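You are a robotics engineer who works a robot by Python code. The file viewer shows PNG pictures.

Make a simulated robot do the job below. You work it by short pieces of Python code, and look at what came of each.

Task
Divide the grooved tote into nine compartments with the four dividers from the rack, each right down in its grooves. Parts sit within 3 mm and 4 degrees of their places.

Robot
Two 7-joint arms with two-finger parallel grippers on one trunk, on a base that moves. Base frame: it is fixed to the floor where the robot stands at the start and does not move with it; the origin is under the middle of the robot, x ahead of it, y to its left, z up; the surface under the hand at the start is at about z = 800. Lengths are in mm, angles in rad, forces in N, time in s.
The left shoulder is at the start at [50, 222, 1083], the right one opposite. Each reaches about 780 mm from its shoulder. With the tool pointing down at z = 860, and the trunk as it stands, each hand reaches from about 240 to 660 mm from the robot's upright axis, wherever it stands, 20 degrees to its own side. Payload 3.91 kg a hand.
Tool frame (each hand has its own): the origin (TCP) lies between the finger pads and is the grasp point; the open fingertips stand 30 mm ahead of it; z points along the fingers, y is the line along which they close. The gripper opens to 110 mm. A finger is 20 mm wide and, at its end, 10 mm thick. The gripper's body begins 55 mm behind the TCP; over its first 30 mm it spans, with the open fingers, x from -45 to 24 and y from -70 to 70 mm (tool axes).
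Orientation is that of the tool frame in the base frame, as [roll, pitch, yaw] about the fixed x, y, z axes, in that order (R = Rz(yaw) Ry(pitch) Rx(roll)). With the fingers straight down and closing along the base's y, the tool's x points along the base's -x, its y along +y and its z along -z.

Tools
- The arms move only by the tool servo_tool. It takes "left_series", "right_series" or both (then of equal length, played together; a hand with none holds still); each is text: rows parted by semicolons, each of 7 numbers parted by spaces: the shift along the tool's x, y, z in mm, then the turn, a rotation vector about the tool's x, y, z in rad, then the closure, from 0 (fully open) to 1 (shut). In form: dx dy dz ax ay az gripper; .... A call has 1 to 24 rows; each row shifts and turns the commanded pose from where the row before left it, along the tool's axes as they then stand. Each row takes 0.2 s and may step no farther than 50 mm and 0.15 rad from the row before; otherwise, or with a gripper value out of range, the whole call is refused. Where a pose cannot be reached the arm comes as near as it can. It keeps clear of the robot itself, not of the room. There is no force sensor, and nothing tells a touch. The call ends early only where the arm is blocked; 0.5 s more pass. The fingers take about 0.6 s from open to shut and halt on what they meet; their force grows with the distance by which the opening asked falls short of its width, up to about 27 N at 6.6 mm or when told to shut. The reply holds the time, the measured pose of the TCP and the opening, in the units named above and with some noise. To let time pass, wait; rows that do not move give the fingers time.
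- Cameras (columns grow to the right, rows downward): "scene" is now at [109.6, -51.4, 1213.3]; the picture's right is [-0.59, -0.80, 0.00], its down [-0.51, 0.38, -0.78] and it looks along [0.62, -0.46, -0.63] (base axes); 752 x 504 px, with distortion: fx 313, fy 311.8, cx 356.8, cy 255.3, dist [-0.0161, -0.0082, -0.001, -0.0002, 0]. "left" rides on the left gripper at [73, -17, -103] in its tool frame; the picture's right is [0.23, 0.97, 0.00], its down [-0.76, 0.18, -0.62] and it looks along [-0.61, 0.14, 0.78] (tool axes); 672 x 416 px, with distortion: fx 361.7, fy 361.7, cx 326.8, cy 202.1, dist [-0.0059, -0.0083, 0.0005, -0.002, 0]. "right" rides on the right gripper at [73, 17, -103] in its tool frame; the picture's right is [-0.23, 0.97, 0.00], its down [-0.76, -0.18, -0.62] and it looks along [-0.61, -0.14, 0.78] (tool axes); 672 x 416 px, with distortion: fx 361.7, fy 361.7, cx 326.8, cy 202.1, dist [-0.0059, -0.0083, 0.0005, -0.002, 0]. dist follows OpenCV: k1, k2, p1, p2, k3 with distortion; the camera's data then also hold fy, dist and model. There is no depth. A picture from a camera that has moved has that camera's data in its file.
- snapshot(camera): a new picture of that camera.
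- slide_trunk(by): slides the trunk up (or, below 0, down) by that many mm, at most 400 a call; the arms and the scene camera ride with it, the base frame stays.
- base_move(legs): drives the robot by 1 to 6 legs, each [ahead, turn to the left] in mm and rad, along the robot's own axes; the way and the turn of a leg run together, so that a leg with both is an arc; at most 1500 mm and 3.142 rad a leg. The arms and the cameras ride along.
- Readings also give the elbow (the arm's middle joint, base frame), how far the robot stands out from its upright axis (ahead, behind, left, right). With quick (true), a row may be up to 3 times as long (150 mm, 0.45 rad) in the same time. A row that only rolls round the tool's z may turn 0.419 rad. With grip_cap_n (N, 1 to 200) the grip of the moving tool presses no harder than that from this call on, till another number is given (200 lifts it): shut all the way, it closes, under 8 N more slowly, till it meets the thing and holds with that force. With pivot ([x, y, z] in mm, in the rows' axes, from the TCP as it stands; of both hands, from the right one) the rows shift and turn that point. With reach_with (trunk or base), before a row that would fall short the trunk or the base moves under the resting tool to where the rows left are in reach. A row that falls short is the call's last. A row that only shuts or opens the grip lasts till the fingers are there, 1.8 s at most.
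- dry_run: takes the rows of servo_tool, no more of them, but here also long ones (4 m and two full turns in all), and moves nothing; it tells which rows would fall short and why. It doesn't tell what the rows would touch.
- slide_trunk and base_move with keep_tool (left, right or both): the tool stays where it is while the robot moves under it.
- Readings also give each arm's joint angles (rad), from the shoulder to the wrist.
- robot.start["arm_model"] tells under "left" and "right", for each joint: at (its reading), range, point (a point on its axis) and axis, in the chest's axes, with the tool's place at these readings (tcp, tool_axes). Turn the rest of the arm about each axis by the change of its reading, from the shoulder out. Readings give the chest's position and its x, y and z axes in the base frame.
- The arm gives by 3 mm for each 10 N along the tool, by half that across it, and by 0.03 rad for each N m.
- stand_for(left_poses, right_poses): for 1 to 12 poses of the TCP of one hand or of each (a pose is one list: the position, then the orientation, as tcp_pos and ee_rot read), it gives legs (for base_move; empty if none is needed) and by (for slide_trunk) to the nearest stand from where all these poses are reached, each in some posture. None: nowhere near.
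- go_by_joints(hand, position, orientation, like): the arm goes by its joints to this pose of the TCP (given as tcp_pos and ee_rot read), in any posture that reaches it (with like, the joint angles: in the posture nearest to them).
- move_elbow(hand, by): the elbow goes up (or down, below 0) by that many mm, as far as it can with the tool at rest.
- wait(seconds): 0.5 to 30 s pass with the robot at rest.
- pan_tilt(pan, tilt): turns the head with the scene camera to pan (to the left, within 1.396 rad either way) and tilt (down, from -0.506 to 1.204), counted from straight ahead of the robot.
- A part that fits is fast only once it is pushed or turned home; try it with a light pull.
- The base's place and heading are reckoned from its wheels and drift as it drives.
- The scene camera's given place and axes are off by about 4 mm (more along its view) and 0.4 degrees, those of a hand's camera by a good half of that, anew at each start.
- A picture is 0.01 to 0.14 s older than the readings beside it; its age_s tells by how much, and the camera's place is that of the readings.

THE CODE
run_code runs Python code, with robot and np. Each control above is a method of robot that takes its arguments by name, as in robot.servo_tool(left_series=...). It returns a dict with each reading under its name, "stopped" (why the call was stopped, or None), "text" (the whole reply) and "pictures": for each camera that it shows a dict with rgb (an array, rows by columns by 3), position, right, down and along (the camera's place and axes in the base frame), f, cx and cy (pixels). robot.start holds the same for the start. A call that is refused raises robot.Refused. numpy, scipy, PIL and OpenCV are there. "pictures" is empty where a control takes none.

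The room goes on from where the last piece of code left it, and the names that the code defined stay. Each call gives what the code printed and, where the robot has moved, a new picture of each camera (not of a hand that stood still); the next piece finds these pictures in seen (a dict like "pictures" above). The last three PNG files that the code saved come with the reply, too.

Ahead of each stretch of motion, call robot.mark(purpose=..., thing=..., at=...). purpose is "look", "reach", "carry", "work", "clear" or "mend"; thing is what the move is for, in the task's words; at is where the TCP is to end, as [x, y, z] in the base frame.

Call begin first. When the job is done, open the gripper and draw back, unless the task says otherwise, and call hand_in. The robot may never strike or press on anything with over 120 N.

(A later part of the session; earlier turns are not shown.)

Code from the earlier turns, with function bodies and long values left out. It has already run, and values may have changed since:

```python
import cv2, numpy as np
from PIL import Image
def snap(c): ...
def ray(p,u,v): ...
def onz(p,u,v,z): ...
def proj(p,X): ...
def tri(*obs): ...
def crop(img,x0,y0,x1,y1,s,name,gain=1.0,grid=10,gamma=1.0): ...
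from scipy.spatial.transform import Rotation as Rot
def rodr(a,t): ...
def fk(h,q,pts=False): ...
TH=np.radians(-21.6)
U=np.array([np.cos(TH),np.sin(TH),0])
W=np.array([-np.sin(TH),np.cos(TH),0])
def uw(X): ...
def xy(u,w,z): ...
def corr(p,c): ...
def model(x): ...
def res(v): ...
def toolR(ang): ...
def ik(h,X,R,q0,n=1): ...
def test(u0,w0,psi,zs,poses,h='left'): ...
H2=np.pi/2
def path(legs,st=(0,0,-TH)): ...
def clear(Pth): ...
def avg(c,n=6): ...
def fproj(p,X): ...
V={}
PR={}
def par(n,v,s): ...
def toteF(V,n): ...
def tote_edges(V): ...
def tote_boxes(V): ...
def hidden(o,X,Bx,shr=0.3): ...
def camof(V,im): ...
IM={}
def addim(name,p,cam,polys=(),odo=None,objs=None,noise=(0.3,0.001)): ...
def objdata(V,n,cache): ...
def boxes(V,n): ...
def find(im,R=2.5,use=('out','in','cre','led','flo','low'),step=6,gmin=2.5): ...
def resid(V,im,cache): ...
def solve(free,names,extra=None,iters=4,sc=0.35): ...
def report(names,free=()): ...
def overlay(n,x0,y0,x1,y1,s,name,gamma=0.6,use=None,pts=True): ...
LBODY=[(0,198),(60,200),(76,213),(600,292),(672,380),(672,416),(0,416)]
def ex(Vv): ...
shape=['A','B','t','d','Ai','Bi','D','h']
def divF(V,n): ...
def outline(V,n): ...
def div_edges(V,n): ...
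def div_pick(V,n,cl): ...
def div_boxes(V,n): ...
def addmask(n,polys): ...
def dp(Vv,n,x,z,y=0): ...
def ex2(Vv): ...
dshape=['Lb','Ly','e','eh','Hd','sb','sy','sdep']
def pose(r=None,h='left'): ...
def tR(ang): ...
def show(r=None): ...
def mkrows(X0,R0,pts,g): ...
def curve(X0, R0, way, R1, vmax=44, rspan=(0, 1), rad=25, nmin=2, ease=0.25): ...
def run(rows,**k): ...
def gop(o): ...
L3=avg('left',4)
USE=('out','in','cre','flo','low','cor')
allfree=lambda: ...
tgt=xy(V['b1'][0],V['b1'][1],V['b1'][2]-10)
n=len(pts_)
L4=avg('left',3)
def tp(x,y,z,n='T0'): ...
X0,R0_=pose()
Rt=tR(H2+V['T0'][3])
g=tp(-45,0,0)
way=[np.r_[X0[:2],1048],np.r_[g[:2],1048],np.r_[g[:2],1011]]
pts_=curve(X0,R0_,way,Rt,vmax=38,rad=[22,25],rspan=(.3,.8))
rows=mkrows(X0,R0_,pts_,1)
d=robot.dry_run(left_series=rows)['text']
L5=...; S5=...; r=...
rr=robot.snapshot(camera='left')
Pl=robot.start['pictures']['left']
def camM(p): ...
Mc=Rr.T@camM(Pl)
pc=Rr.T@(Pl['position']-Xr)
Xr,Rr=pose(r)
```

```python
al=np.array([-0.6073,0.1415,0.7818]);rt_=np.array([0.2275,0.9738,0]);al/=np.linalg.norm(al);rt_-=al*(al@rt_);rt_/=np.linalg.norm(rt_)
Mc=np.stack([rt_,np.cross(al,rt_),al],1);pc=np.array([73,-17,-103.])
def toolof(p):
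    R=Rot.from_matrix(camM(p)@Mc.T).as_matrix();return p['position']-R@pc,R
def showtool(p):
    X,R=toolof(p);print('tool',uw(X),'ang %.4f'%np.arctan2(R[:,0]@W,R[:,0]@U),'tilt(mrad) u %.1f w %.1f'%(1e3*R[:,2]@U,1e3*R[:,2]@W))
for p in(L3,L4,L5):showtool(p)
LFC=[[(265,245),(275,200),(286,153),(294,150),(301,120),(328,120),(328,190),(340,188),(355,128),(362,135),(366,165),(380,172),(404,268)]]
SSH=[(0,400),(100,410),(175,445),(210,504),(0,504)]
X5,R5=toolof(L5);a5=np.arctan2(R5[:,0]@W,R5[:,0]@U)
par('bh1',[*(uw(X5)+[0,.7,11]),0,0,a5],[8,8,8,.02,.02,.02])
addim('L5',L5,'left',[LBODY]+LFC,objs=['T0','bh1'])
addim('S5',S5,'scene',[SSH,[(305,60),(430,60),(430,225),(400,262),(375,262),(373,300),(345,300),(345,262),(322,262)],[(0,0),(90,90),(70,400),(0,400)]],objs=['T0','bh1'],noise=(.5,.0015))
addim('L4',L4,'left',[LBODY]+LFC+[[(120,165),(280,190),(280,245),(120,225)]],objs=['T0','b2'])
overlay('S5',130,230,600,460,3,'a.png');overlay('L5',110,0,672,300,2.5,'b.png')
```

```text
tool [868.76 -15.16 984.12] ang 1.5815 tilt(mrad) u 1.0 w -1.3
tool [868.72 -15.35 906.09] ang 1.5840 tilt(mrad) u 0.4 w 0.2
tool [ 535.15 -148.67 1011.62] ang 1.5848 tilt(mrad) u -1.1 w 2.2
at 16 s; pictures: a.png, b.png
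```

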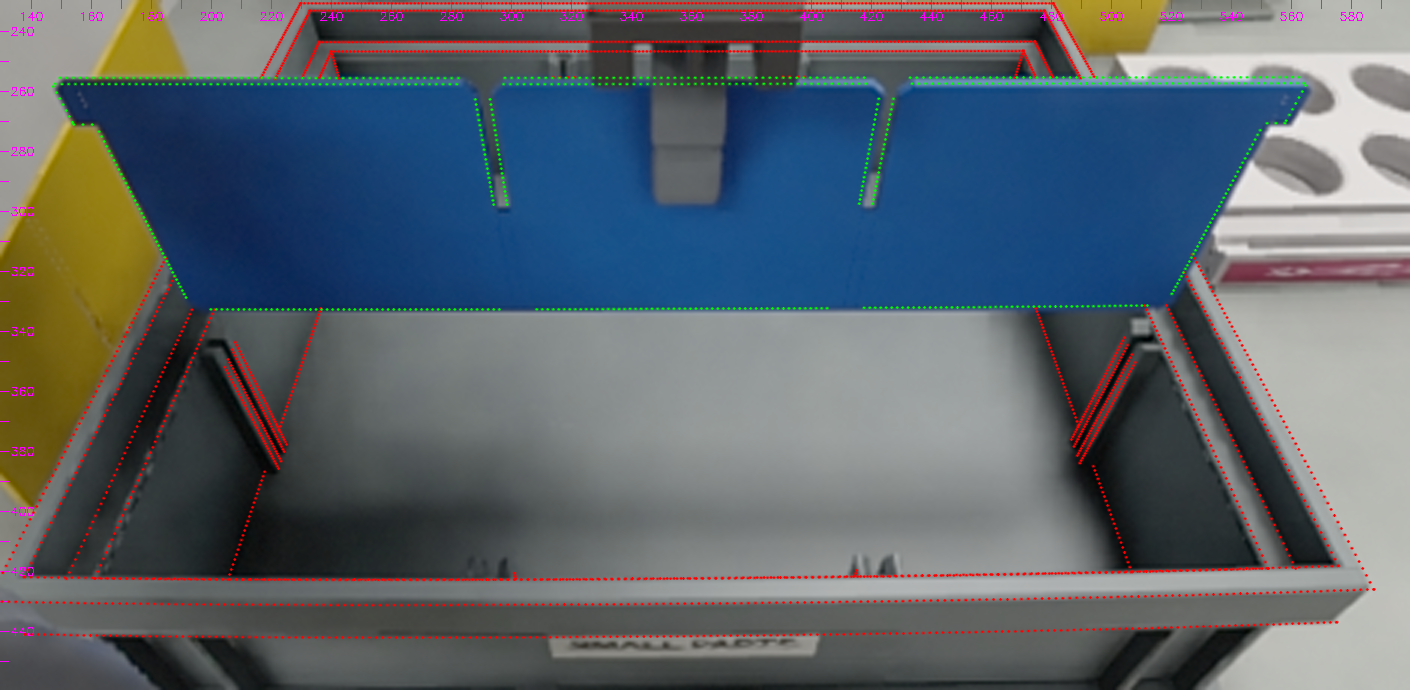

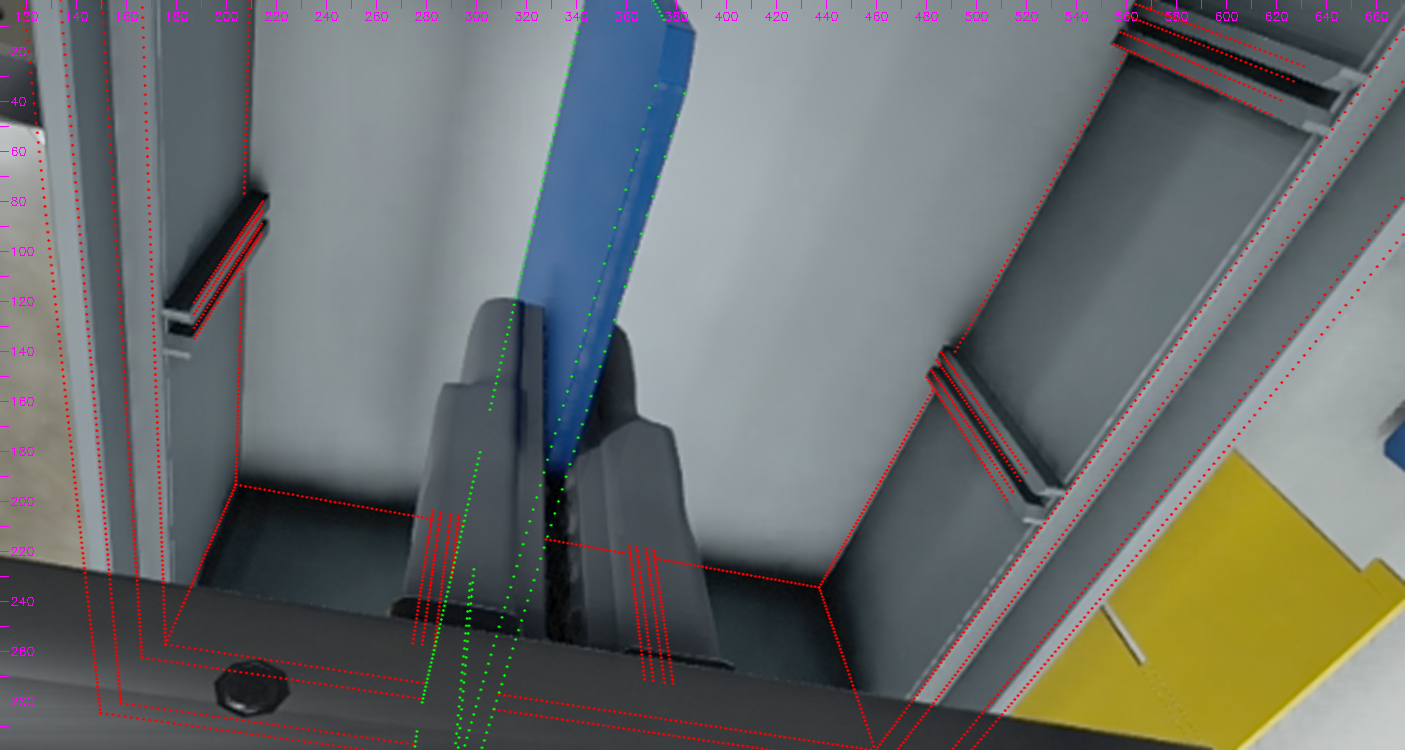

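```python
PICKSLOT=True
names=list(IM);base=['T0','odo0','c_scene','c_left','c_right']+['n_'+n for n in names];dv=['b1','b2','y1','y2','bh1']
IM['L5']['skip']={'outN'};IM['L4']['skip']={'outF','lowF'}
for R_ in(2.2,1.3):
    find(IM['L5'],R=R_+.5,use=USE,step=4);find(IM['S5'],R=R_,use=USE,step=5);find(IM['L4'],R=R_+2,use=('none',),step=4)
    solve(allfree()+['sw'],names,ex2,iters=2)
report(['L4','L5','S5'],base[:5]+['n_L4','n_L5','n_S5']+shape+dv+dshape+['tk','sw'])
overlay('L5',150,60,260,160,9,'a.png',pts=False);overlay('L5',460,0,672,220,5,'b.png',pts=False);overlay('S5',470,270,560,400,9,'c.png',pts=False)
```

```text
L4 b2sloP+:0.00(9) b2topC-:0.09(18) b2botC+:-0.10(24)
L5 outF:0.29(34) inN:-0.02(36) inF:-0.07(42) creN:-0.04(41) creF:-0.04(52) floN:0.19(40) floF:-0.08(55) cor-1-1:-0.10(6) bh1topC-:-0.03(5) bh1botC+:0.14(17)
S5 outN:-0.12(68) outF:0.16(40) outL:0.18(32) outR:0.02(36) inN:-0.10(77) inF:0.14(41) inL:0.07(29) inR:-0.06(32) creF:-0.08(43) creL:-0.14(21) creR:0.11(27) floL:0.08(14) floR:-0.10(11) lowN:0.17(62) cor-11:0.41(3) cor11:0.02(3) bh1sideP+:-0.00(16) bh1earP+:0.03(2) bh1earbP+:-0.02(2) bh1topP-:-0.02(24) bh1botP+:-0.03(21) bh1sliP+:-0.00(9) bh1sideM+:0.11(16) bh1earM+:-0.15(2) bh1earbM+:0.01(2) bh1topM-:-0.23(23) bh1botM+:0.28(21) bh1sliM+:0.03(9) bh1topC-:0.14(4) bh1botC+:-0.06(21)
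T0 [ 578.72 -147.98  917.21   14.89] +- [0.48 0.49 1.14 1.21]
odo0 [ 4.47  2.3  12.46] +- [0.61 0.67 1.1 ]
c_scene [ 0.64  2.7   4.65 -4.14  4.98 -6.06] +- [0.63 0.85 0.9  0.91 1.17 1.07]
c_left [-0.42 -0.14 -0.19  1.37  2.32  1.29] +- [0.48 0.8  0.97 1.   1.04 1.14]
c_right [ 0.58  0.69  1.25 -2.73  1.7  -0.84] +- [0.88 0.96 1.01 1.65 1.79 1.56]
n_L4 [-0.31 -0.22  0.23  0.19 -0.18  0.16] +- [0.25 0.27 0.28 0.97 0.91 0.95]
n_L5 [-0.24  0.11 -0.13  0.25 -0.52 -0.14] +- [0.26 0.27 0.26 0.86 0.78 0.83]
n_S5 [ 0.17 -0.12  0.19 -0.49  0.2  -0.53] +- [0.41 0.35 0.29 0.91 0.96 0.92]
A [200.49] +- [0.24]
B [150.51] +- [0.17]
t [7.04] +- [0.07]
d [20.53] +- [0.11]
Ai [184.47] +- [0.23]
Bi [134.67] +- [0.23]
D [113.25] +- [0.28]
h [23.94] +- [0.17]
b1 [ 867.58  -16.13  917.35   -2.81    1.5  1586.36] +- [0.53 0.68 1.18 2.47 1.44 2.12]
b2 [ 907.86  -15.35  916.46   -1.42   -0.2  1584.46] +- [0.58 0.69 1.19 2.48 1.41 1.76]
y1 [629.05 137.19 907.6   -0.18  -1.23 142.55] +- [0.68 0.68 1.2  1.98 1.88 1.63]
y2 [ 837.96 -341.73  907.38  -15.11    0.99 1589.71] +- [1.01 0.66 1.23 5.4  2.29 4.53]
bh1 [ 534.65 -149.53 1023.14    0.89   -1.11 1584.9 ] +- [0.49 0.54 1.13 2.1  1.59 1.72]
Lb [183.03] +- [0.24]
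Ly [133.72] +- [0.34]
e [6.85] +- [0.15]
eh [16.79] +- [0.31]
Hd [110.09] +- [0.26]
sb [61.51] +- [0.32]
sy [45.59] +- [0.62]
sdep [55.79] +- [0.66]
tk [2.91] +- [0.22]
sw [4.68] +- [0.69]
at 16 s; pictures: a.png, b.png, c.png
```

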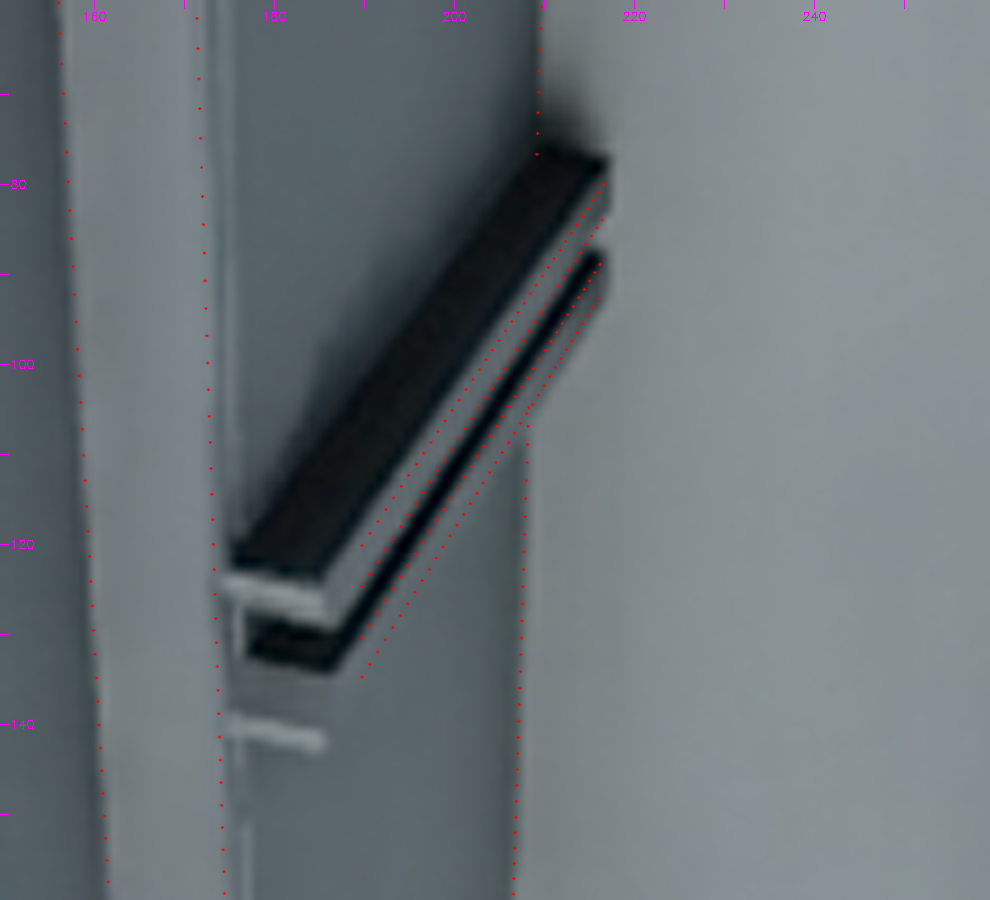

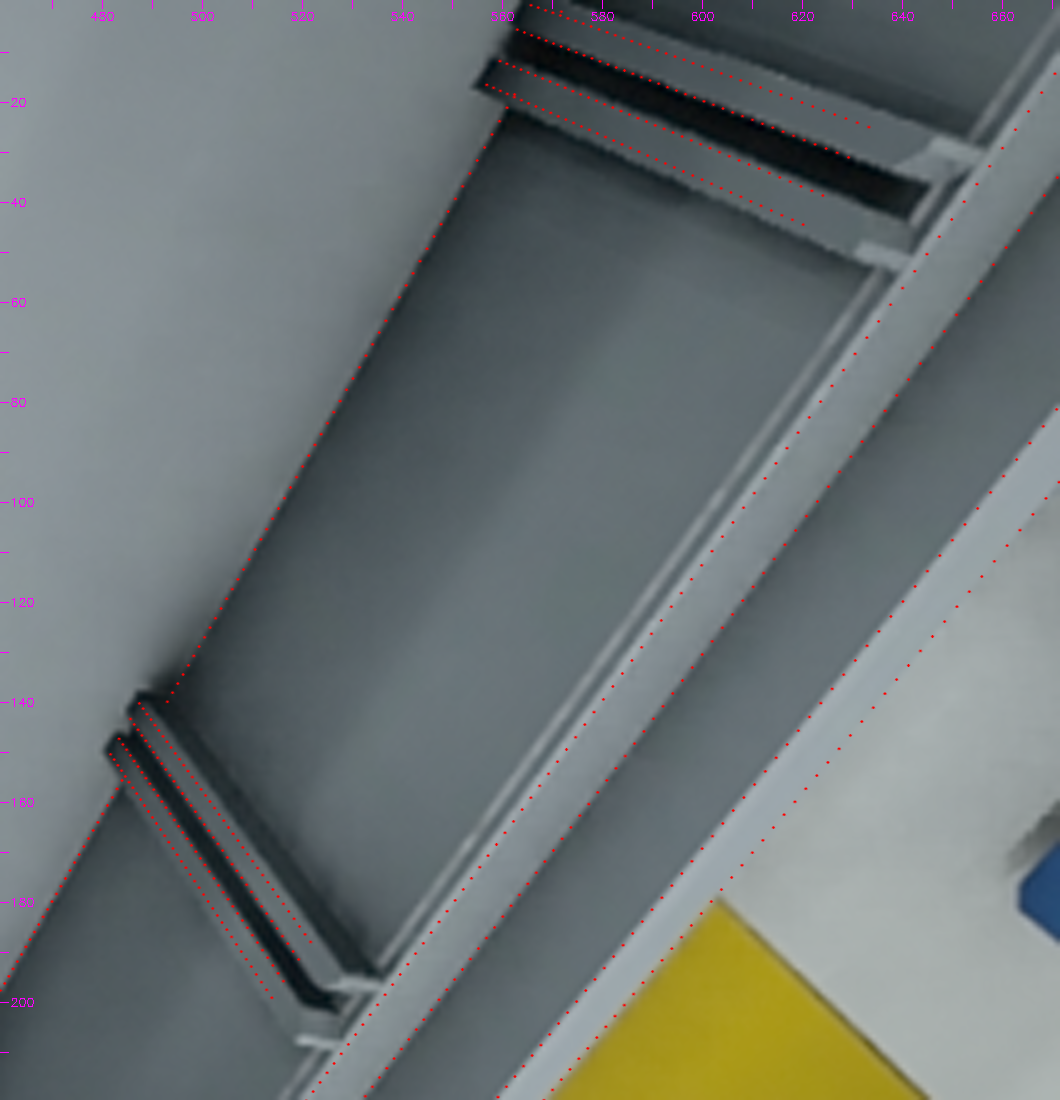

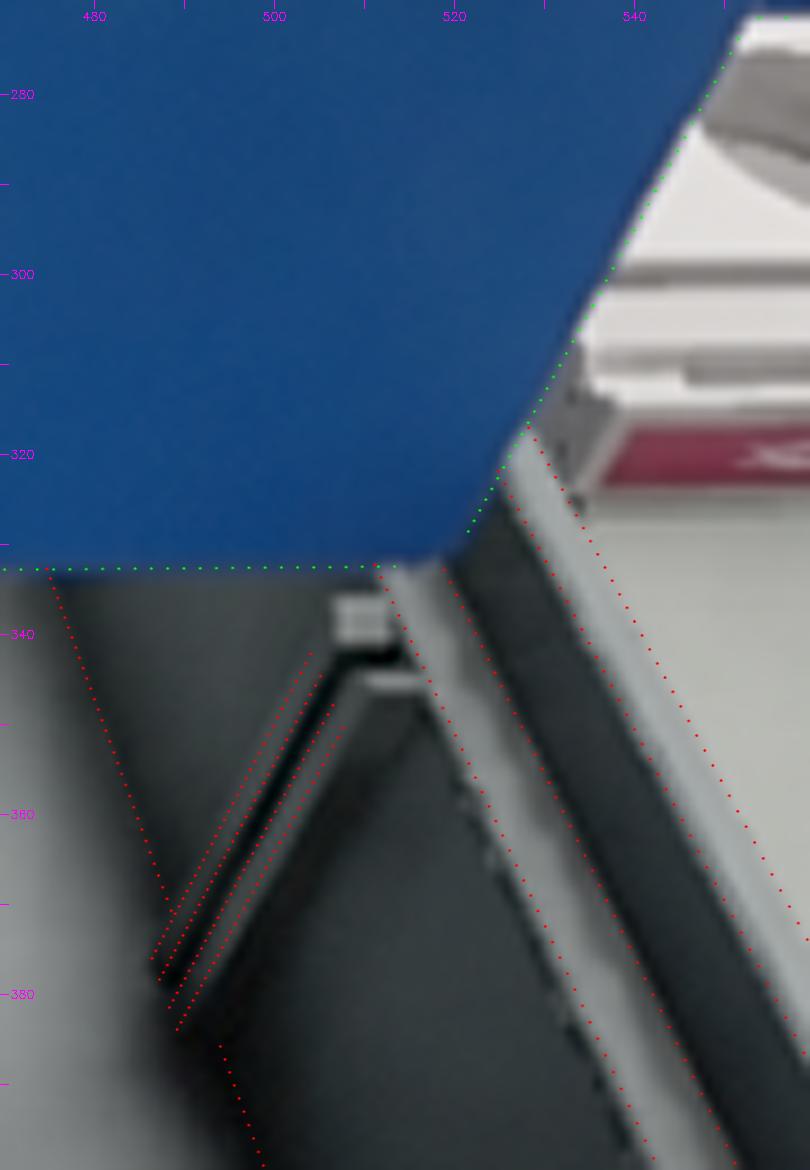

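```python
V['rt'][:]=5;PR['rt']=(np.array([5.]),np.array([1.]))
ribs=tuple(f'rib{a}{s1}{s2}_{k}' for a in 'SL' for s1 in(-1,1) for s2 in(-1,1) for k in(1,2))
ribsS=tuple(x for x in ribs if x[3]=='S');ribsL=tuple(x for x in ribs if x[3]=='L')
for n,rb in(('L5',ribsL),('S2',ribs),('S3',ribs),('S5',ribsS)):find(IM[n],R=1.3,use=USE+rb,step=5)
shape2=shape+['ga','gb','rp','g']
solve(base+shape2+dv+dshape+['tk','sw'],names,ex2,iters=2)
report(['S3'],['T0','bh1','ga','gb','rp','g','Ai','Bi','D','d'])
def rel(n,T='T0'):
    o,Rm=toteF(V,T);L=V['Lb' if n[0]=='b' else 'Ly'][0];H=V['Hd'][0]
    for k,x,z in(('topC',0,0),('botP',L,-H),('botM',-L,-H)):print(k,Rm.T@(dp(V,n,x,z)-o))
rel('bh1')
# rib tops seen from the hand cameras
for n,uvs in(('R0',[(241.5,159),(241.5,170),(241,230),(241,238)]),('L2',[(370.5,99.5),(373.5,110),(392.5,171.3),(394.5,179.5)])):
    p=camof(V,IM[n]);o,Rm=toteF(V,'T0')
    print(n,[Rm.T@(onz(p,*q,o[2]-V['d'][0])-o) for q in uvs])
```

```text
S3 outN:-0.12(68) outF:0.11(80) outL:0.15(56) outR:0.12(44) inN:0.13(77) inF:-0.02(77) inL:0.07(57) inR:0.02(57) creF:-0.03(77) creL:0.02(28) creR:0.13(56) floF:0.15(67) floL:0.05(36) floR:-0.10(23) lowN:0.03(56) ribS-1-1_1:-0.12(14) ribS-1-1_2:-0.02(15) cor-11:0.29(9) ribS-11_1:-0.14(15) ribL-11_1:0.27(15) ribS-11_2:0.07(15) ribL-11_2:0.16(15) ribS1-1_1:-0.04(15) ribS1-1_2:0.10(15) cor11:0.14(18) ribS11_1:0.14(15) ribL11_1:0.02(15) ribS11_2:-0.01(15) ribL11_2:-0.25(15) b1sideP+:-0.10(16) b1earP+:-0.03(2) b1earbP+:0.15(2) b1topP-:0.19(24) b1botP+:-0.05(6) b1sliP+:-0.03(9) b1sideM+:0.02(16) b1earM+:0.12(2) b1earbM+:0.46(2) b1topM-:-0.27(24) b1sloM+:0.02(9) b1topC-:0.08(21) b2earP+:-0.08(2) b2earbP+:0.07(2) b2topP-:-0.13(24) b2sliP+:-0.18(2) b2earM+:0.06(2) b2earbM+:-0.48(2) b2topM-:0.14(24) b2sloM+:-0.03(2) b2topC-:-0.12(10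) y1sideP-:0.17(16) y1earP-:-0.01(2) y1earbP-:-0.00(2) y1topP+:0.01(14) y1botP-:-0.12(14) y1sliP-:-0.01(9) y1sideM+:0.30(15) y1earM+:-0.06(2) y1earbM-:-0.18(2) y1topM+:0.16(17) y1sloM-:0.21(9) y1topC+:-0.05(15) y1botC-:-0.17(14) y2sideP-:-0.10(9) y2earP-:0.17(2) y2earbP+:0.88(2) y2topP-:-0.22(17) y2sideM+:-0.16(14) y2earM+:0.21(2) y2earbM+:-1.09(2) y2topM-:0.11(17) y2botM+:-0.63(2) y2topC-:-0.17(15)
T0 [ 578.78 -147.88  917.08   15.1 ] +- [0.42 0.4  1.13 1.03]
bh1 [ 534.65 -149.39 1023.06    0.02   -1.05 1585.17] +- [0.44 0.47 1.13 2.01 1.58 1.6 ]
ga [61.57] +- [0.11]
gb [44.9] +- [0.11]
rp [6.95] +- [0.13]
g [4.13] +- [0.1]
Ai [184.51] +- [0.23]
Bi [134.57] +- [0.22]
D [113.19] +- [0.28]
d [20.53] +- [0.11]
topC [-44.14  -0.85 105.98]
botP [-44.01 182.29  -3.99]
botM [ -44.28 -183.75   -4.37]
R0 [array([ -51.98, -180.33,  -20.53]), array([ -39.85, -180.3 ,  -20.53]), array([  37.33, -180.65,  -20.53]), array([  49.28, -180.63,  -20.53])]
L2 [array([ -51.67, -180.63,  -20.53]), array([ -40.18, -180.82,  -20.53]), array([  37.38, -180.43,  -20.53]), array([  49.06, -180.94,  -20.53])]
at 16 s; pictures: none, as the robot has not moved
```

```python
def steps(X0,R0,offs,R1=None):
    R1=R0 if R1 is None else R1
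    return [(X0+o,R1) for o in offs]
def tv(x,y,z):return toteF(V,'T0')[1]@np.array([x,y,z],float)
X0,R0_=toolof(L5)
R1=Rot.from_euler('z',0.0007).as_matrix()@R0_
pts_=steps(X0,R0_,[tv(-.8,.8,z) for z in(-5,-11,-16,-21,-26,-33,-40)],R1)
r=run(mkrows(X0,R0_,pts_,1));L6=avg('left',3);S6=avg('scene',3);showtool(L6)
SGR=lambda dy:[(300,60),(435,60),(435,230+dy),(402,266+dy),(377,266+dy),(375,302+dy),(343,302+dy),(343,266+dy),(318,266+dy)]
def held(n,prev,Lp,Lq,sig=(6,6,6,.02,.02,.02)):
    Xa,Ra=toolof(Lp);Xb,Rb=toolof(Lq);o,Rm=divF(V,prev);o2=Xb+Rb@Ra.T@(o-Xa);R2=Rb@Ra.T@Rm
    e=Rot.from_matrix(R2).as_euler('xyz');a=(e[2]-TH+np.pi/2)%(2*np.pi)-np.pi/2
    par(n,[*uw(o2),e[0],e[1],a],sig)
held('bh2','bh1',L5,L6)
addim('L6',L6,'left',[LBODY]+LFC,objs=['T0','bh2']);IM['L6']['skip']={'outN'}
addim('S6',S6,'scene',[SSH,SGR(28),[(0,0),(90,90),(70,400),(0,400)]],objs=['T0','bh2'],noise=(.5,.0015))
overlay('S6',130,230,600,460,3,'a.png')
```

```text
t 17.7 stopped None uw [ 533.5  -148.43  972.2 ] ang 1.5840 tilt(mrad) u -0.6 w 2.0 open 2.7 elbow [ 633.87  119.64 1150.8 ] q [1.922, 0.899, -1.616, 2.33, 1.89, -1.59, 0.438] chest [135.1, -187.9, 1082.8]
tool [ 532.98 -148.49  972.68] ang 1.5846 tilt(mrad) u -0.8 w 2.9
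at 18 s; pictures: scene, left, a.png
```

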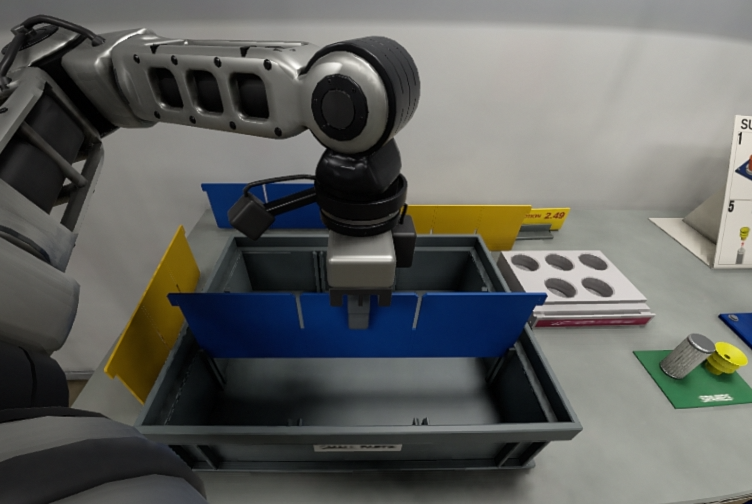

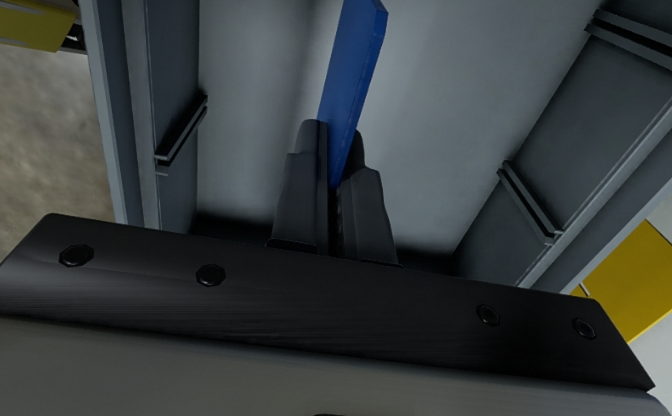

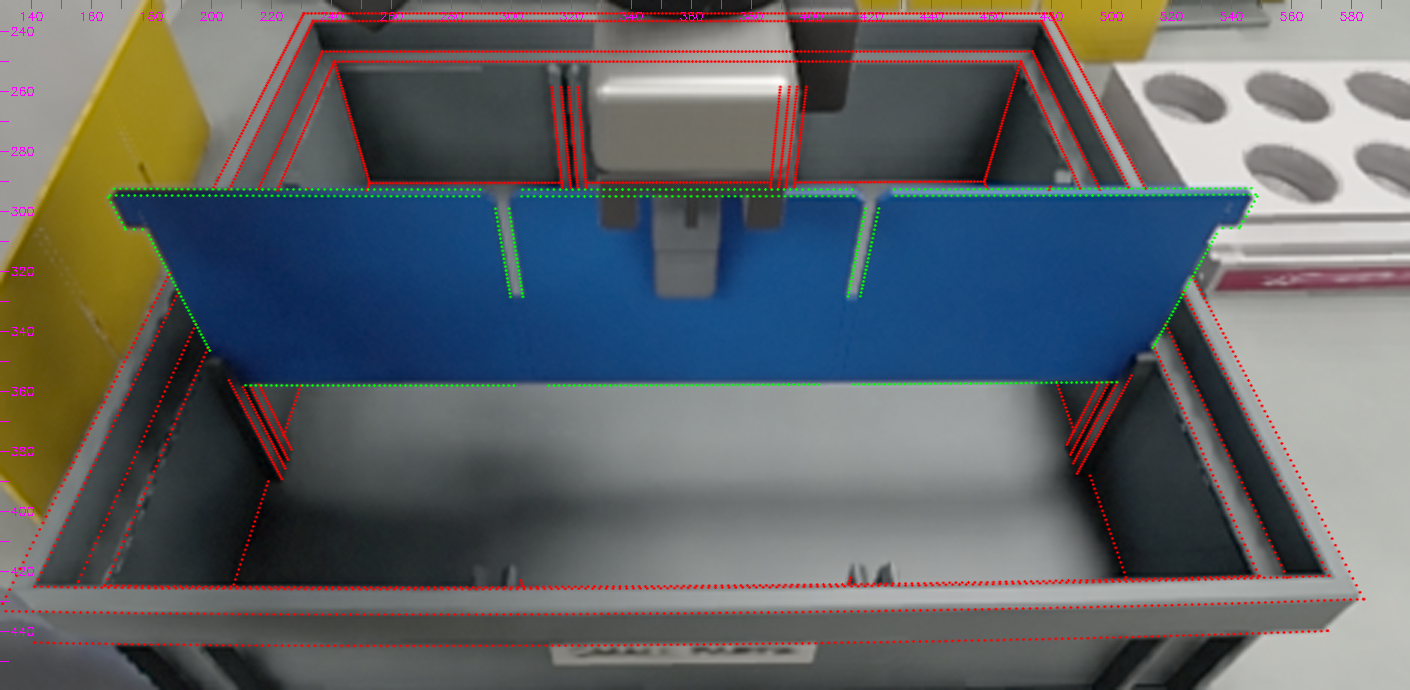

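```python
def quick(ims,objs,T,Rs=(2.2,1.3),use=USE,extra=None,lp=0.5):
    for R_ in Rs:
        for n in ims:find(IM[n],R=R_+(lp if n[0]=='L' else 0),use=use,step=5)
        solve(objs+[T]+['n_'+n for n in ims],ims,extra,iters=2)
    report(ims,objs+[T]+['n_'+n for n in ims])
def newT(n,prev,sig=(1,1,.2,.004)):par(n,V[prev].copy(),sig)
newT('T1','T0')
for n in('L6','S6'):IM[n]['objs']=['T1','bh2']
quick(['L6','S6'],['bh2'],'T1');rel('bh2','T1')
a=cv2.resize(S6['rgb'][325:395,180:250],None,fx=9,fy=9,interpolation=cv2.INTER_CUBIC);b=cv2.resize(S6['rgb'][325:395,470:540],None,fx=9,fy=9,interpolation=cv2.INTER_CUBIC)
Image.fromarray((255*np.clip(np.hstack([a,b])/255*1.5,0,1)**.55).astype(np.uint8)).save('a.png')
```

```text
L6 outF:0.72(15) inN:-0.10(23) inF:-0.02(18) creN:-0.05(26) creF:-0.08(26) floN:0.04(31) floF:-0.03(45) bh2topC-:-0.01(4) bh2botC+:0.11(13)
S6 outN:-0.04(73) outF:0.13(34) outL:0.09(46) outR:-0.00(50) inN:0.20(77) inF:-0.10(34) inL:0.16(45) inR:-0.04(46) creF:0.06(35) creL:-0.07(21) creR:0.05(41) floF:0.17(35) floL:0.06(5) floR:-0.16(5) lowN:-0.00(60) cor-11:0.23(5) cor11:0.06(18) bh2sideP+:0.24(14) bh2earP+:-0.05(2) bh2earbP+:0.09(2) bh2topP-:-0.20(24) bh2botP+:-0.02(21) bh2sliP+:-0.05(9) bh2sideM+:-0.16(13) bh2earM+:-0.00(2) bh2earbM+:0.07(2) bh2topM-:-0.22(24) bh2botM+:0.10(21) bh2sliM+:0.06(9) bh2botC+:0.02(21)
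bh2 [ 532.9  -149.06  983.64   -1.02   -2.66 1585.2 ] +- [0.27 0.54 0.29 1.21 2.02 1.6 ]
T1 [   578.31   -147.4  917225.63     15.01] +- [  0.29   0.61 164.18   1.07]
n_L6 [ 0.15 -0.2   0.31  0.49 -0.06 -0.09] +- [0.26 0.26 0.23 0.84 0.73 0.86]
n_S6 [ 0.13  0.1  -0.33 -0.54 -0.21  0.39] +- [0.46 0.31 0.25 0.68 1.04 0.97]
topC [-45.42  -0.98  66.42]
botP [-45.2  182.34 -43.25]
botM [ -45.42 -183.71  -44.23]
at 18 s; pictures: a.png
```

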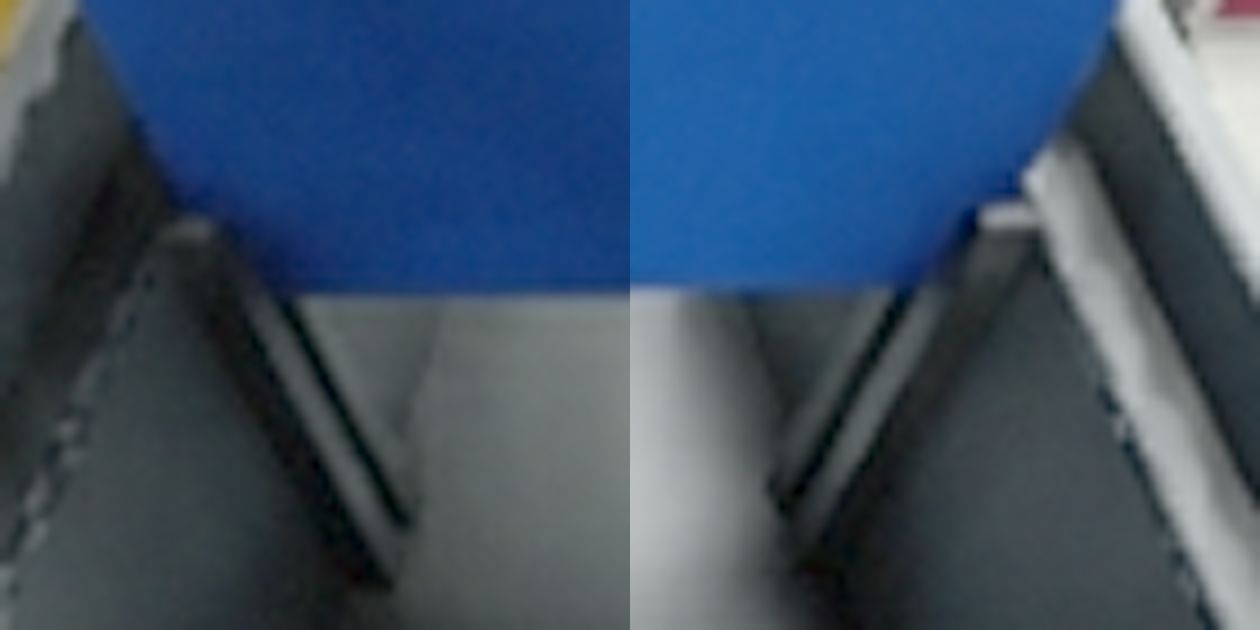

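```python
X0,R0_=toolof(L6)
pts_=steps(X0,R0_,[tv(.5,.7,z) for z in(-10,-26,-43,-57,-66,-71.5)])
r=run(mkrows(X0,R0_,pts_,1));L7=avg('left',3);S7=avg('scene',3);showtool(L7)
held('bh3','bh2',L6,L7);newT('T2','T1')
addim('L7',L7,'left',[LBODY]+LFC,objs=['T2','bh3']);IM['L7']['skip']={'outN','outF'}
addim('S7',S7,'scene',[SSH,[(310,100),(430,100),(425,300),(395,360),(328,360),(318,300)],[(0,0),(90,90),(80,400),(0,400)]],objs=['T2','bh3'],noise=(.5,.0015))
quick(['L7','S7'],['bh3'],'T2');rel('bh3','T2')
overlay('S7',130,230,600,460,3,'a.png')
```

```text
t 19.2 stopped None uw [ 533.64 -147.94  904.  ] ang 1.5840 tilt(mrad) u 1.6 w -4.0 open 2.7 elbow [ 640.79  119.27 1119.7 ] q [1.77, 0.906, -1.745, 2.377, 1.642, -1.471, 0.466] chest [135.0, -187.5, 1084.6]
tool [ 534.52 -147.77  903.58] ang 1.5837 tilt(mrad) u 3.7 w -1.6
L7 creN:-0.02(13) creF:0.04(5) floN:-0.07(25) floF:-0.02(33) bh3topC-:0.00(4) bh3botC+:0.12(13)
S7 outN:-0.09(73) outF:0.35(40) outL:0.16(53) outR:0.03(59) inN:-0.02(77) inF:-0.05(38) inL:0.10(57) inR:-0.01(57) creF:0.04(38) creL:0.02(30) creR:0.10(54) floF:0.14(23) floL:-0.02(14) floR:-0.38(9) lowN:0.04(62) cor-11:0.08(5) cor11:0.06(14) bh3earP+:0.18(2) bh3earbP+:0.48(2) bh3topP-:-0.08(24) bh3botP+:-0.09(15) bh3sliP+:-0.13(9) bh3earM+:-0.24(2) bh3earbM+:-0.14(2) bh3topM-:-0.21(24) bh3botM+:0.15(19) bh3sliM+:0.13(8) bh3topC-:-0.13(2) bh3botC+:-0.01(11)
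bh3 [ 533.86 -147.85  915.16   -6.2     3.39 1582.15] +- [0.29 0.59 0.4  1.39 3.96 2.52]
T2 [   579.21   -147.54 917252.39     14.91] +- [  0.3    0.61 163.97   1.18]
n_L7 [-0.22 -0.07 -0.    0.49 -0.41 -0.27] +- [0.26 0.26 0.23 0.86 0.78 0.89]
n_S7 [-0.04 -0.21  0.36  0.01  0.24  0.  ] +- [0.46 0.32 0.26 0.68 1.07 1.02]
topC [-45.35   0.37  -2.09]
botP [ -44.02  183.01 -112.87]
botM [ -45.32 -183.03 -111.63]
at 19 s; pictures: scene, left, a.png
```

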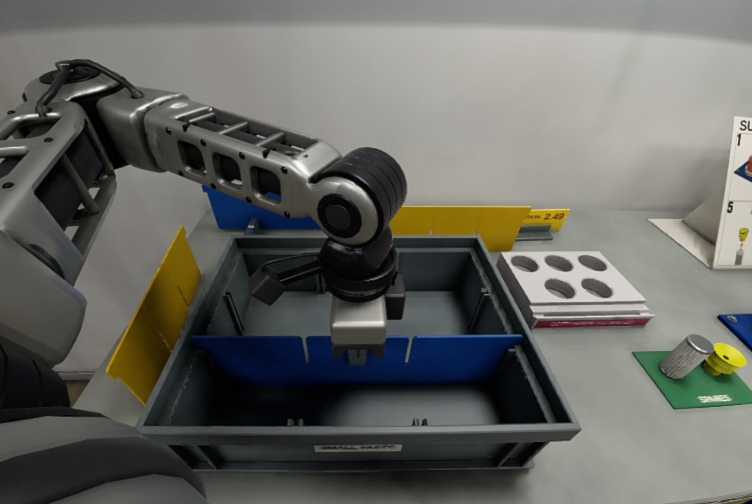

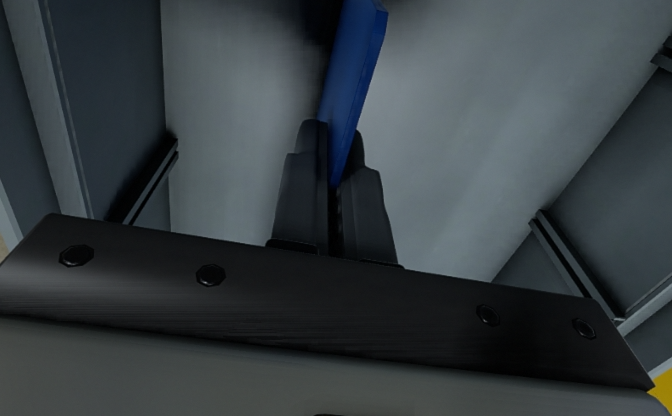

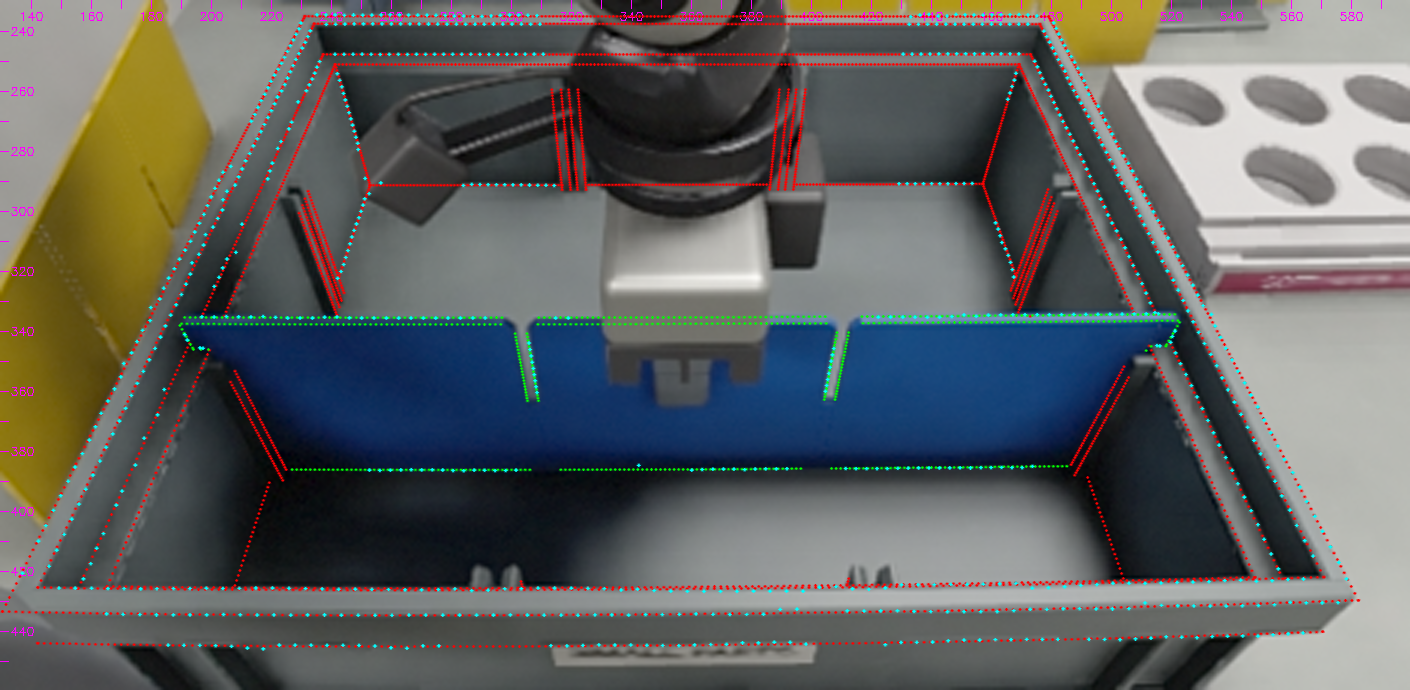

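```python
p=camof(V,IM['L3']);print('table back edge',uw(onz(p,530,0,797)),uw(onz(p,430,205,797)))
X0,R0_=toolof(L7);X0=X0-[0,0,1.5]
b=V['b2'];Rt=tR(b[5]);tgt=xy(b[0],b[1],907)
rel_rows=mkrows(X0,R0_,[(X0+[0,0,1.5],R0_)],gop(26));X1=X0+[0,0,1.5]
pts_=curve(X1,R0_,[np.r_[X1[:2],985],np.r_[tgt[:2],985],tgt],Rt,vmax=42,rad=[30,30],rspan=(.2,.8),ease=.22);n=len(pts_)
rows=mkrows(X0,R0_,[(X0+[0,0,.5],R0_),(X1,R0_)]+pts_,gop(26));print(n,np.array([uw(p[0]) for p in pts_]))
d=robot.dry_run(left_series=rows)['text'];print(d)
if 'every row is in reach' in d:
    robot.mark(purpose="reach",thing="second long divider",at=list(tgt))
    r=run(rows);L8=avg('left',3);S8=avg('scene',4);showtool(L8)
```

```text
table back edge [1004.4   47.5  797. ] [1011.75 -145.02  797.  ]
16 [[ 534.52 -147.77  915.15]
 [ 534.52 -147.77  937.97]
 [ 537.69 -146.64  971.55]
 [ 570.32 -135.06  985.  ]
 [ 607.65 -121.81  985.  ]
 [ 644.97 -108.56  985.  ]
 [ 682.29  -95.31  985.  ]
 [ 719.62  -82.06  985.  ]
 [ 756.94  -68.81  985.  ]
 [ 794.27  -55.56  985.  ]
 [ 831.59  -42.32  985.  ]
 [ 868.92  -29.07  985.  ]
 [ 903.14  -16.92  974.48]
 [ 907.94  -15.21  941.39]
 [ 907.94  -15.21  918.57]
 [ 907.94  -15.21  907.  ]]
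every row is in reach
t 23.5 stopped None uw [906.03 -12.23 906.  ] ang 1.5920 tilt(mrad) u -6.7 w 2.9 open 25.7 elbow [ 645.72  106.27 1095.6 ] q [1.676, 0.873, -1.735, 0.815, 1.676, -1.564, -1.047] chest [135.5, -188.0, 1079.3]
tool [906.42 -12.2  904.36] ang 1.5926 tilt(mrad) u -6.7 w 7.1
at 24 s; pictures: scene, left
```

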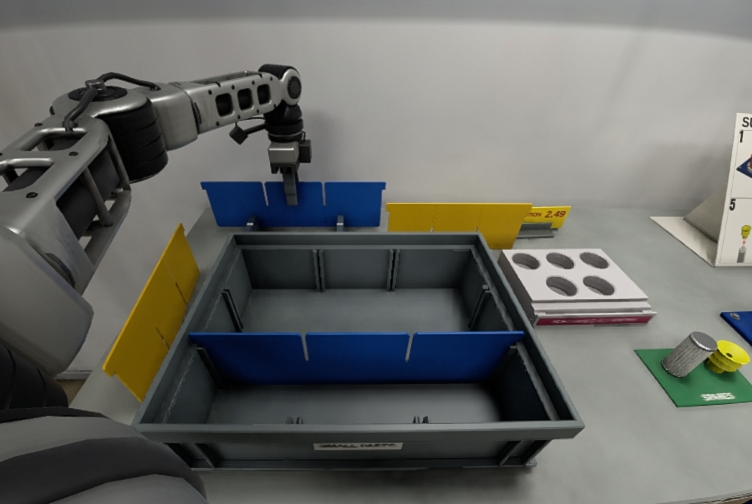

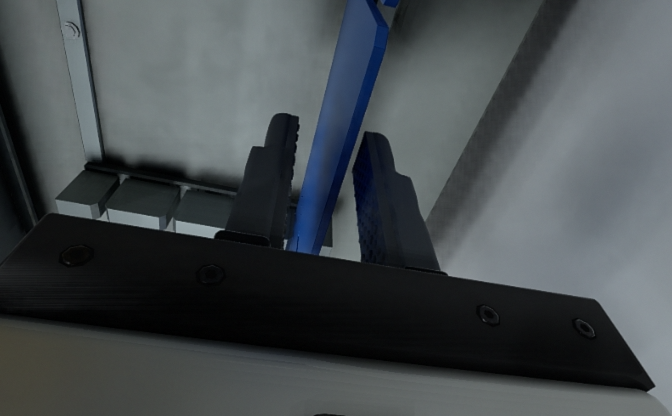

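```python
Xa,Ra=toolof(L8);Xb,Rb=pose()
CMD=[(Xa+Xb)/2,Rot.from_matrix([Ra,Rb]).mean().as_matrix()]
def go(pts,g,check=False,**k):
    rows=mkrows(CMD[0],CMD[1],pts,g)
    if check:
        d=robot.dry_run(left_series=rows)['text'];print(d)
        if 'every row is in reach' not in d:raise RuntimeError('reach')
    r=run(rows,**k);CMD[0],CMD[1]=pts[-1];print('cmd',uw(CMD[0]));return r
tgt=xy(b[0],b[1],906)
r=go([(tgt,Rt),(tgt,Rt)],[gop(22),1])
L9=avg('left',3);showtool(L9)
assert 1<r['left_opening']<4.5
g=tp(44.9,0,0,'T2');Rt=tR(H2+V['T0'][3]);X0=CMD[0]
pts_=curve(X0,CMD[1],[np.r_[X0[:2],1048],np.r_[g[:2],1048],np.r_[g[:2],1010]],Rt,vmax=38,rad=[22,25],rspan=(.3,.8))
robot.mark(purpose="carry",thing="second long divider",at=list(np.r_[g[:2],903]))
r=go(pts_,1,check=True);L10=avg('left',4);S10=avg('scene',4);showtool(L10)
```

```text
t 24.2 stopped None uw [908.15 -14.61 906.8 ] ang 1.5830 tilt(mrad) u -0.6 w 2.0 open 2.9 elbow [ 645.47  108.54 1097.2 ] q [1.674, 0.864, -1.731, 0.806, 1.676, -1.56, -1.056] chest [135.5, -187.9, 1079.3]
cmd [907.94 -15.21 906.  ]
tool [907.76 -14.67 905.6 ] ang 1.5831 tilt(mrad) u -1.8 w 0.9
every row is in reach
t 27.8 stopped None uw [ 624.49 -145.96 1008.3 ] ang 1.5830 tilt(mrad) u 1.6 w -3.0 open 2.9 elbow [ 627.74  141.1  1148.4 ] q [1.96, 0.96, -1.618, 2.021, 1.888, -1.712, 0.087] chest [134.6, -187.1, 1079.8]
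cmd [ 624.1  -146.87 1010.  ]
tool [ 626.76 -146.51 1008.39] ang 1.5838 tilt(mrad) u 2.0 w -2.1
at 28 s; pictures: scene, left
```

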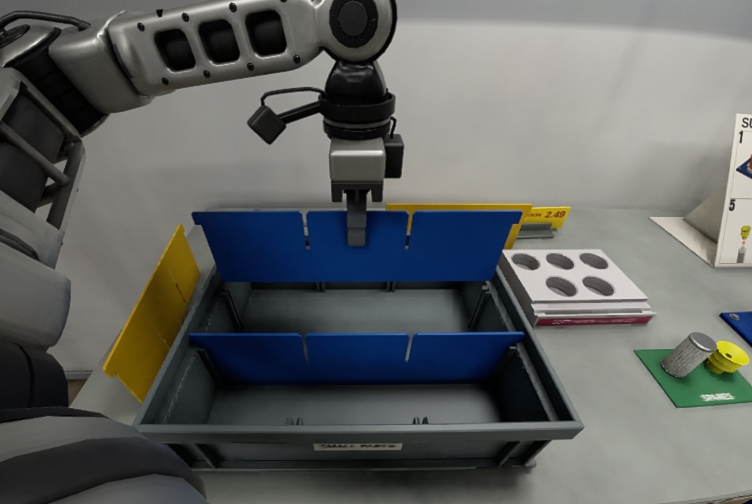

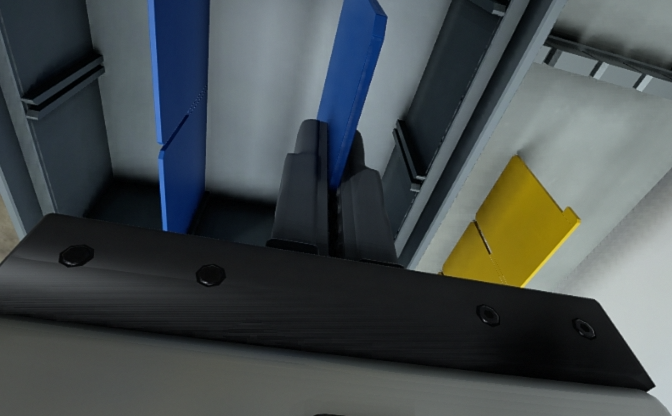

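```python
held('bh4','b2',L9,L10);newT('T3','T2')
par('bs1',V['bh3'].copy(),[3,3,3,.02,.02,.02])
addim('L10',L10,'left',[LBODY]+LFC,objs=['T3','bh4','bs1']);IM['L10']['skip']={'outF'}
addim('S10',S10,'scene',[SSH,[(320,60),(410,60),(410,205),(370,210),(369,249),(344,249),(343,210),(325,205)],[(0,0),(90,90),(80,400),(0,400)],[(500,250),(660,250),(660,330),(532,330)]],objs=['T3','bh4','bs1'],noise=(.5,.0015))
PR['n_L10']=(np.zeros(6),np.array([.8]*3+[.002]*3))
quick(['L10','S10'],['bh4','bs1'],'T3',Rs=(3,2,1.3),use=USE);rel('bh4','T3');rel('bs1','T3')
overlay('S10',130,195,600,460,3,'a.png');overlay('L10',0,0,600,290,2.4,'b.png')
```

```text
L10 inN:-0.08(3) inF:-0.06(37) creN:-0.05(16) creF:0.05(38) floN:0.07(28) floF:-0.09(28) bh4topC-:0.02(4) bh4botC+:0.02(13) bs1topM+:0.11(11) bs1botM-:-0.02(21) bs1sliM-:0.07(9) bs1topC+:0.09(15) bs1botC-:-0.04(11)
S10 outN:0.12(74) outL:0.19(44) outR:0.00(31) inN:-0.47(77) inL:0.04(42) inR:-0.06(41) creL:-0.13(30) creR:0.11(38) floF:0.10(67) floL:0.04(21) floR:-0.05(15) lowN:0.19(60) cor-11:0.68(2) cor11:0.14(3) bh4sideP+:0.07(16) bh4earP+:-0.00(2) bh4earbP+:0.21(2) bh4topP-:-0.27(24) bh4botP+:0.07(21) bh4sliP+:-0.06(9) bh4sideM+:0.06(11) bh4earM+:-0.08(2) bh4earbM+:0.17(2) bh4topM-:-0.62(24) bh4botM+:0.01(21) bh4sliM+:0.06(9) bh4topC-:-0.05(4) bh4botC+:-0.03(21) bs1earP+:0.28(2) bs1earbP+:0.18(2) bs1topP-:0.03(24) bs1botP+:0.04(15) bs1sliP+:0.04(9) bs1earM+:-0.79(2) bs1earbM+:0.12(2) bs1topM-:-0.26(24) bs1botM+:-0.06(20) bs1sliM+:-0.01(9) bs1topC-:0.09(21) bs1botC+:-0.05(21)
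bh4 [ 626.15 -147.11 1019.52   -3.83    9.28 1581.78] +- [0.43 0.52 0.3  1.45 1.96 2.14]
bs1 [ 534.37 -148.37  914.77   -0.56   -0.57 1584.72] +- [0.43 0.48 0.28 1.36 2.13 1.55]
T3 [   578.82   -148.05 917229.35     14.87] +- [  0.43   0.54 183.19   1.27]
n_L10 [-0.29 -0.53 -0.72  1.22  0.16  0.61] +- [0.46 0.49 0.37 1.39 1.09 1.29]
n_S10 [ 0.16 -0.22  0.18 -0.15  0.75 -0.36] +- [0.44 0.34 0.34 0.8  1.06 1.18]
topC [ 47.34   0.25 102.29]
botP [ 48.47 182.23  -9.56]
botM [  47.04 -183.79   -6.16]
topC [-44.45   0.35  -2.46]
botP [ -44.21  183.43 -112.52]
botM [ -44.56 -182.61 -112.73]
at 28 s; pictures: a.png, b.png
```

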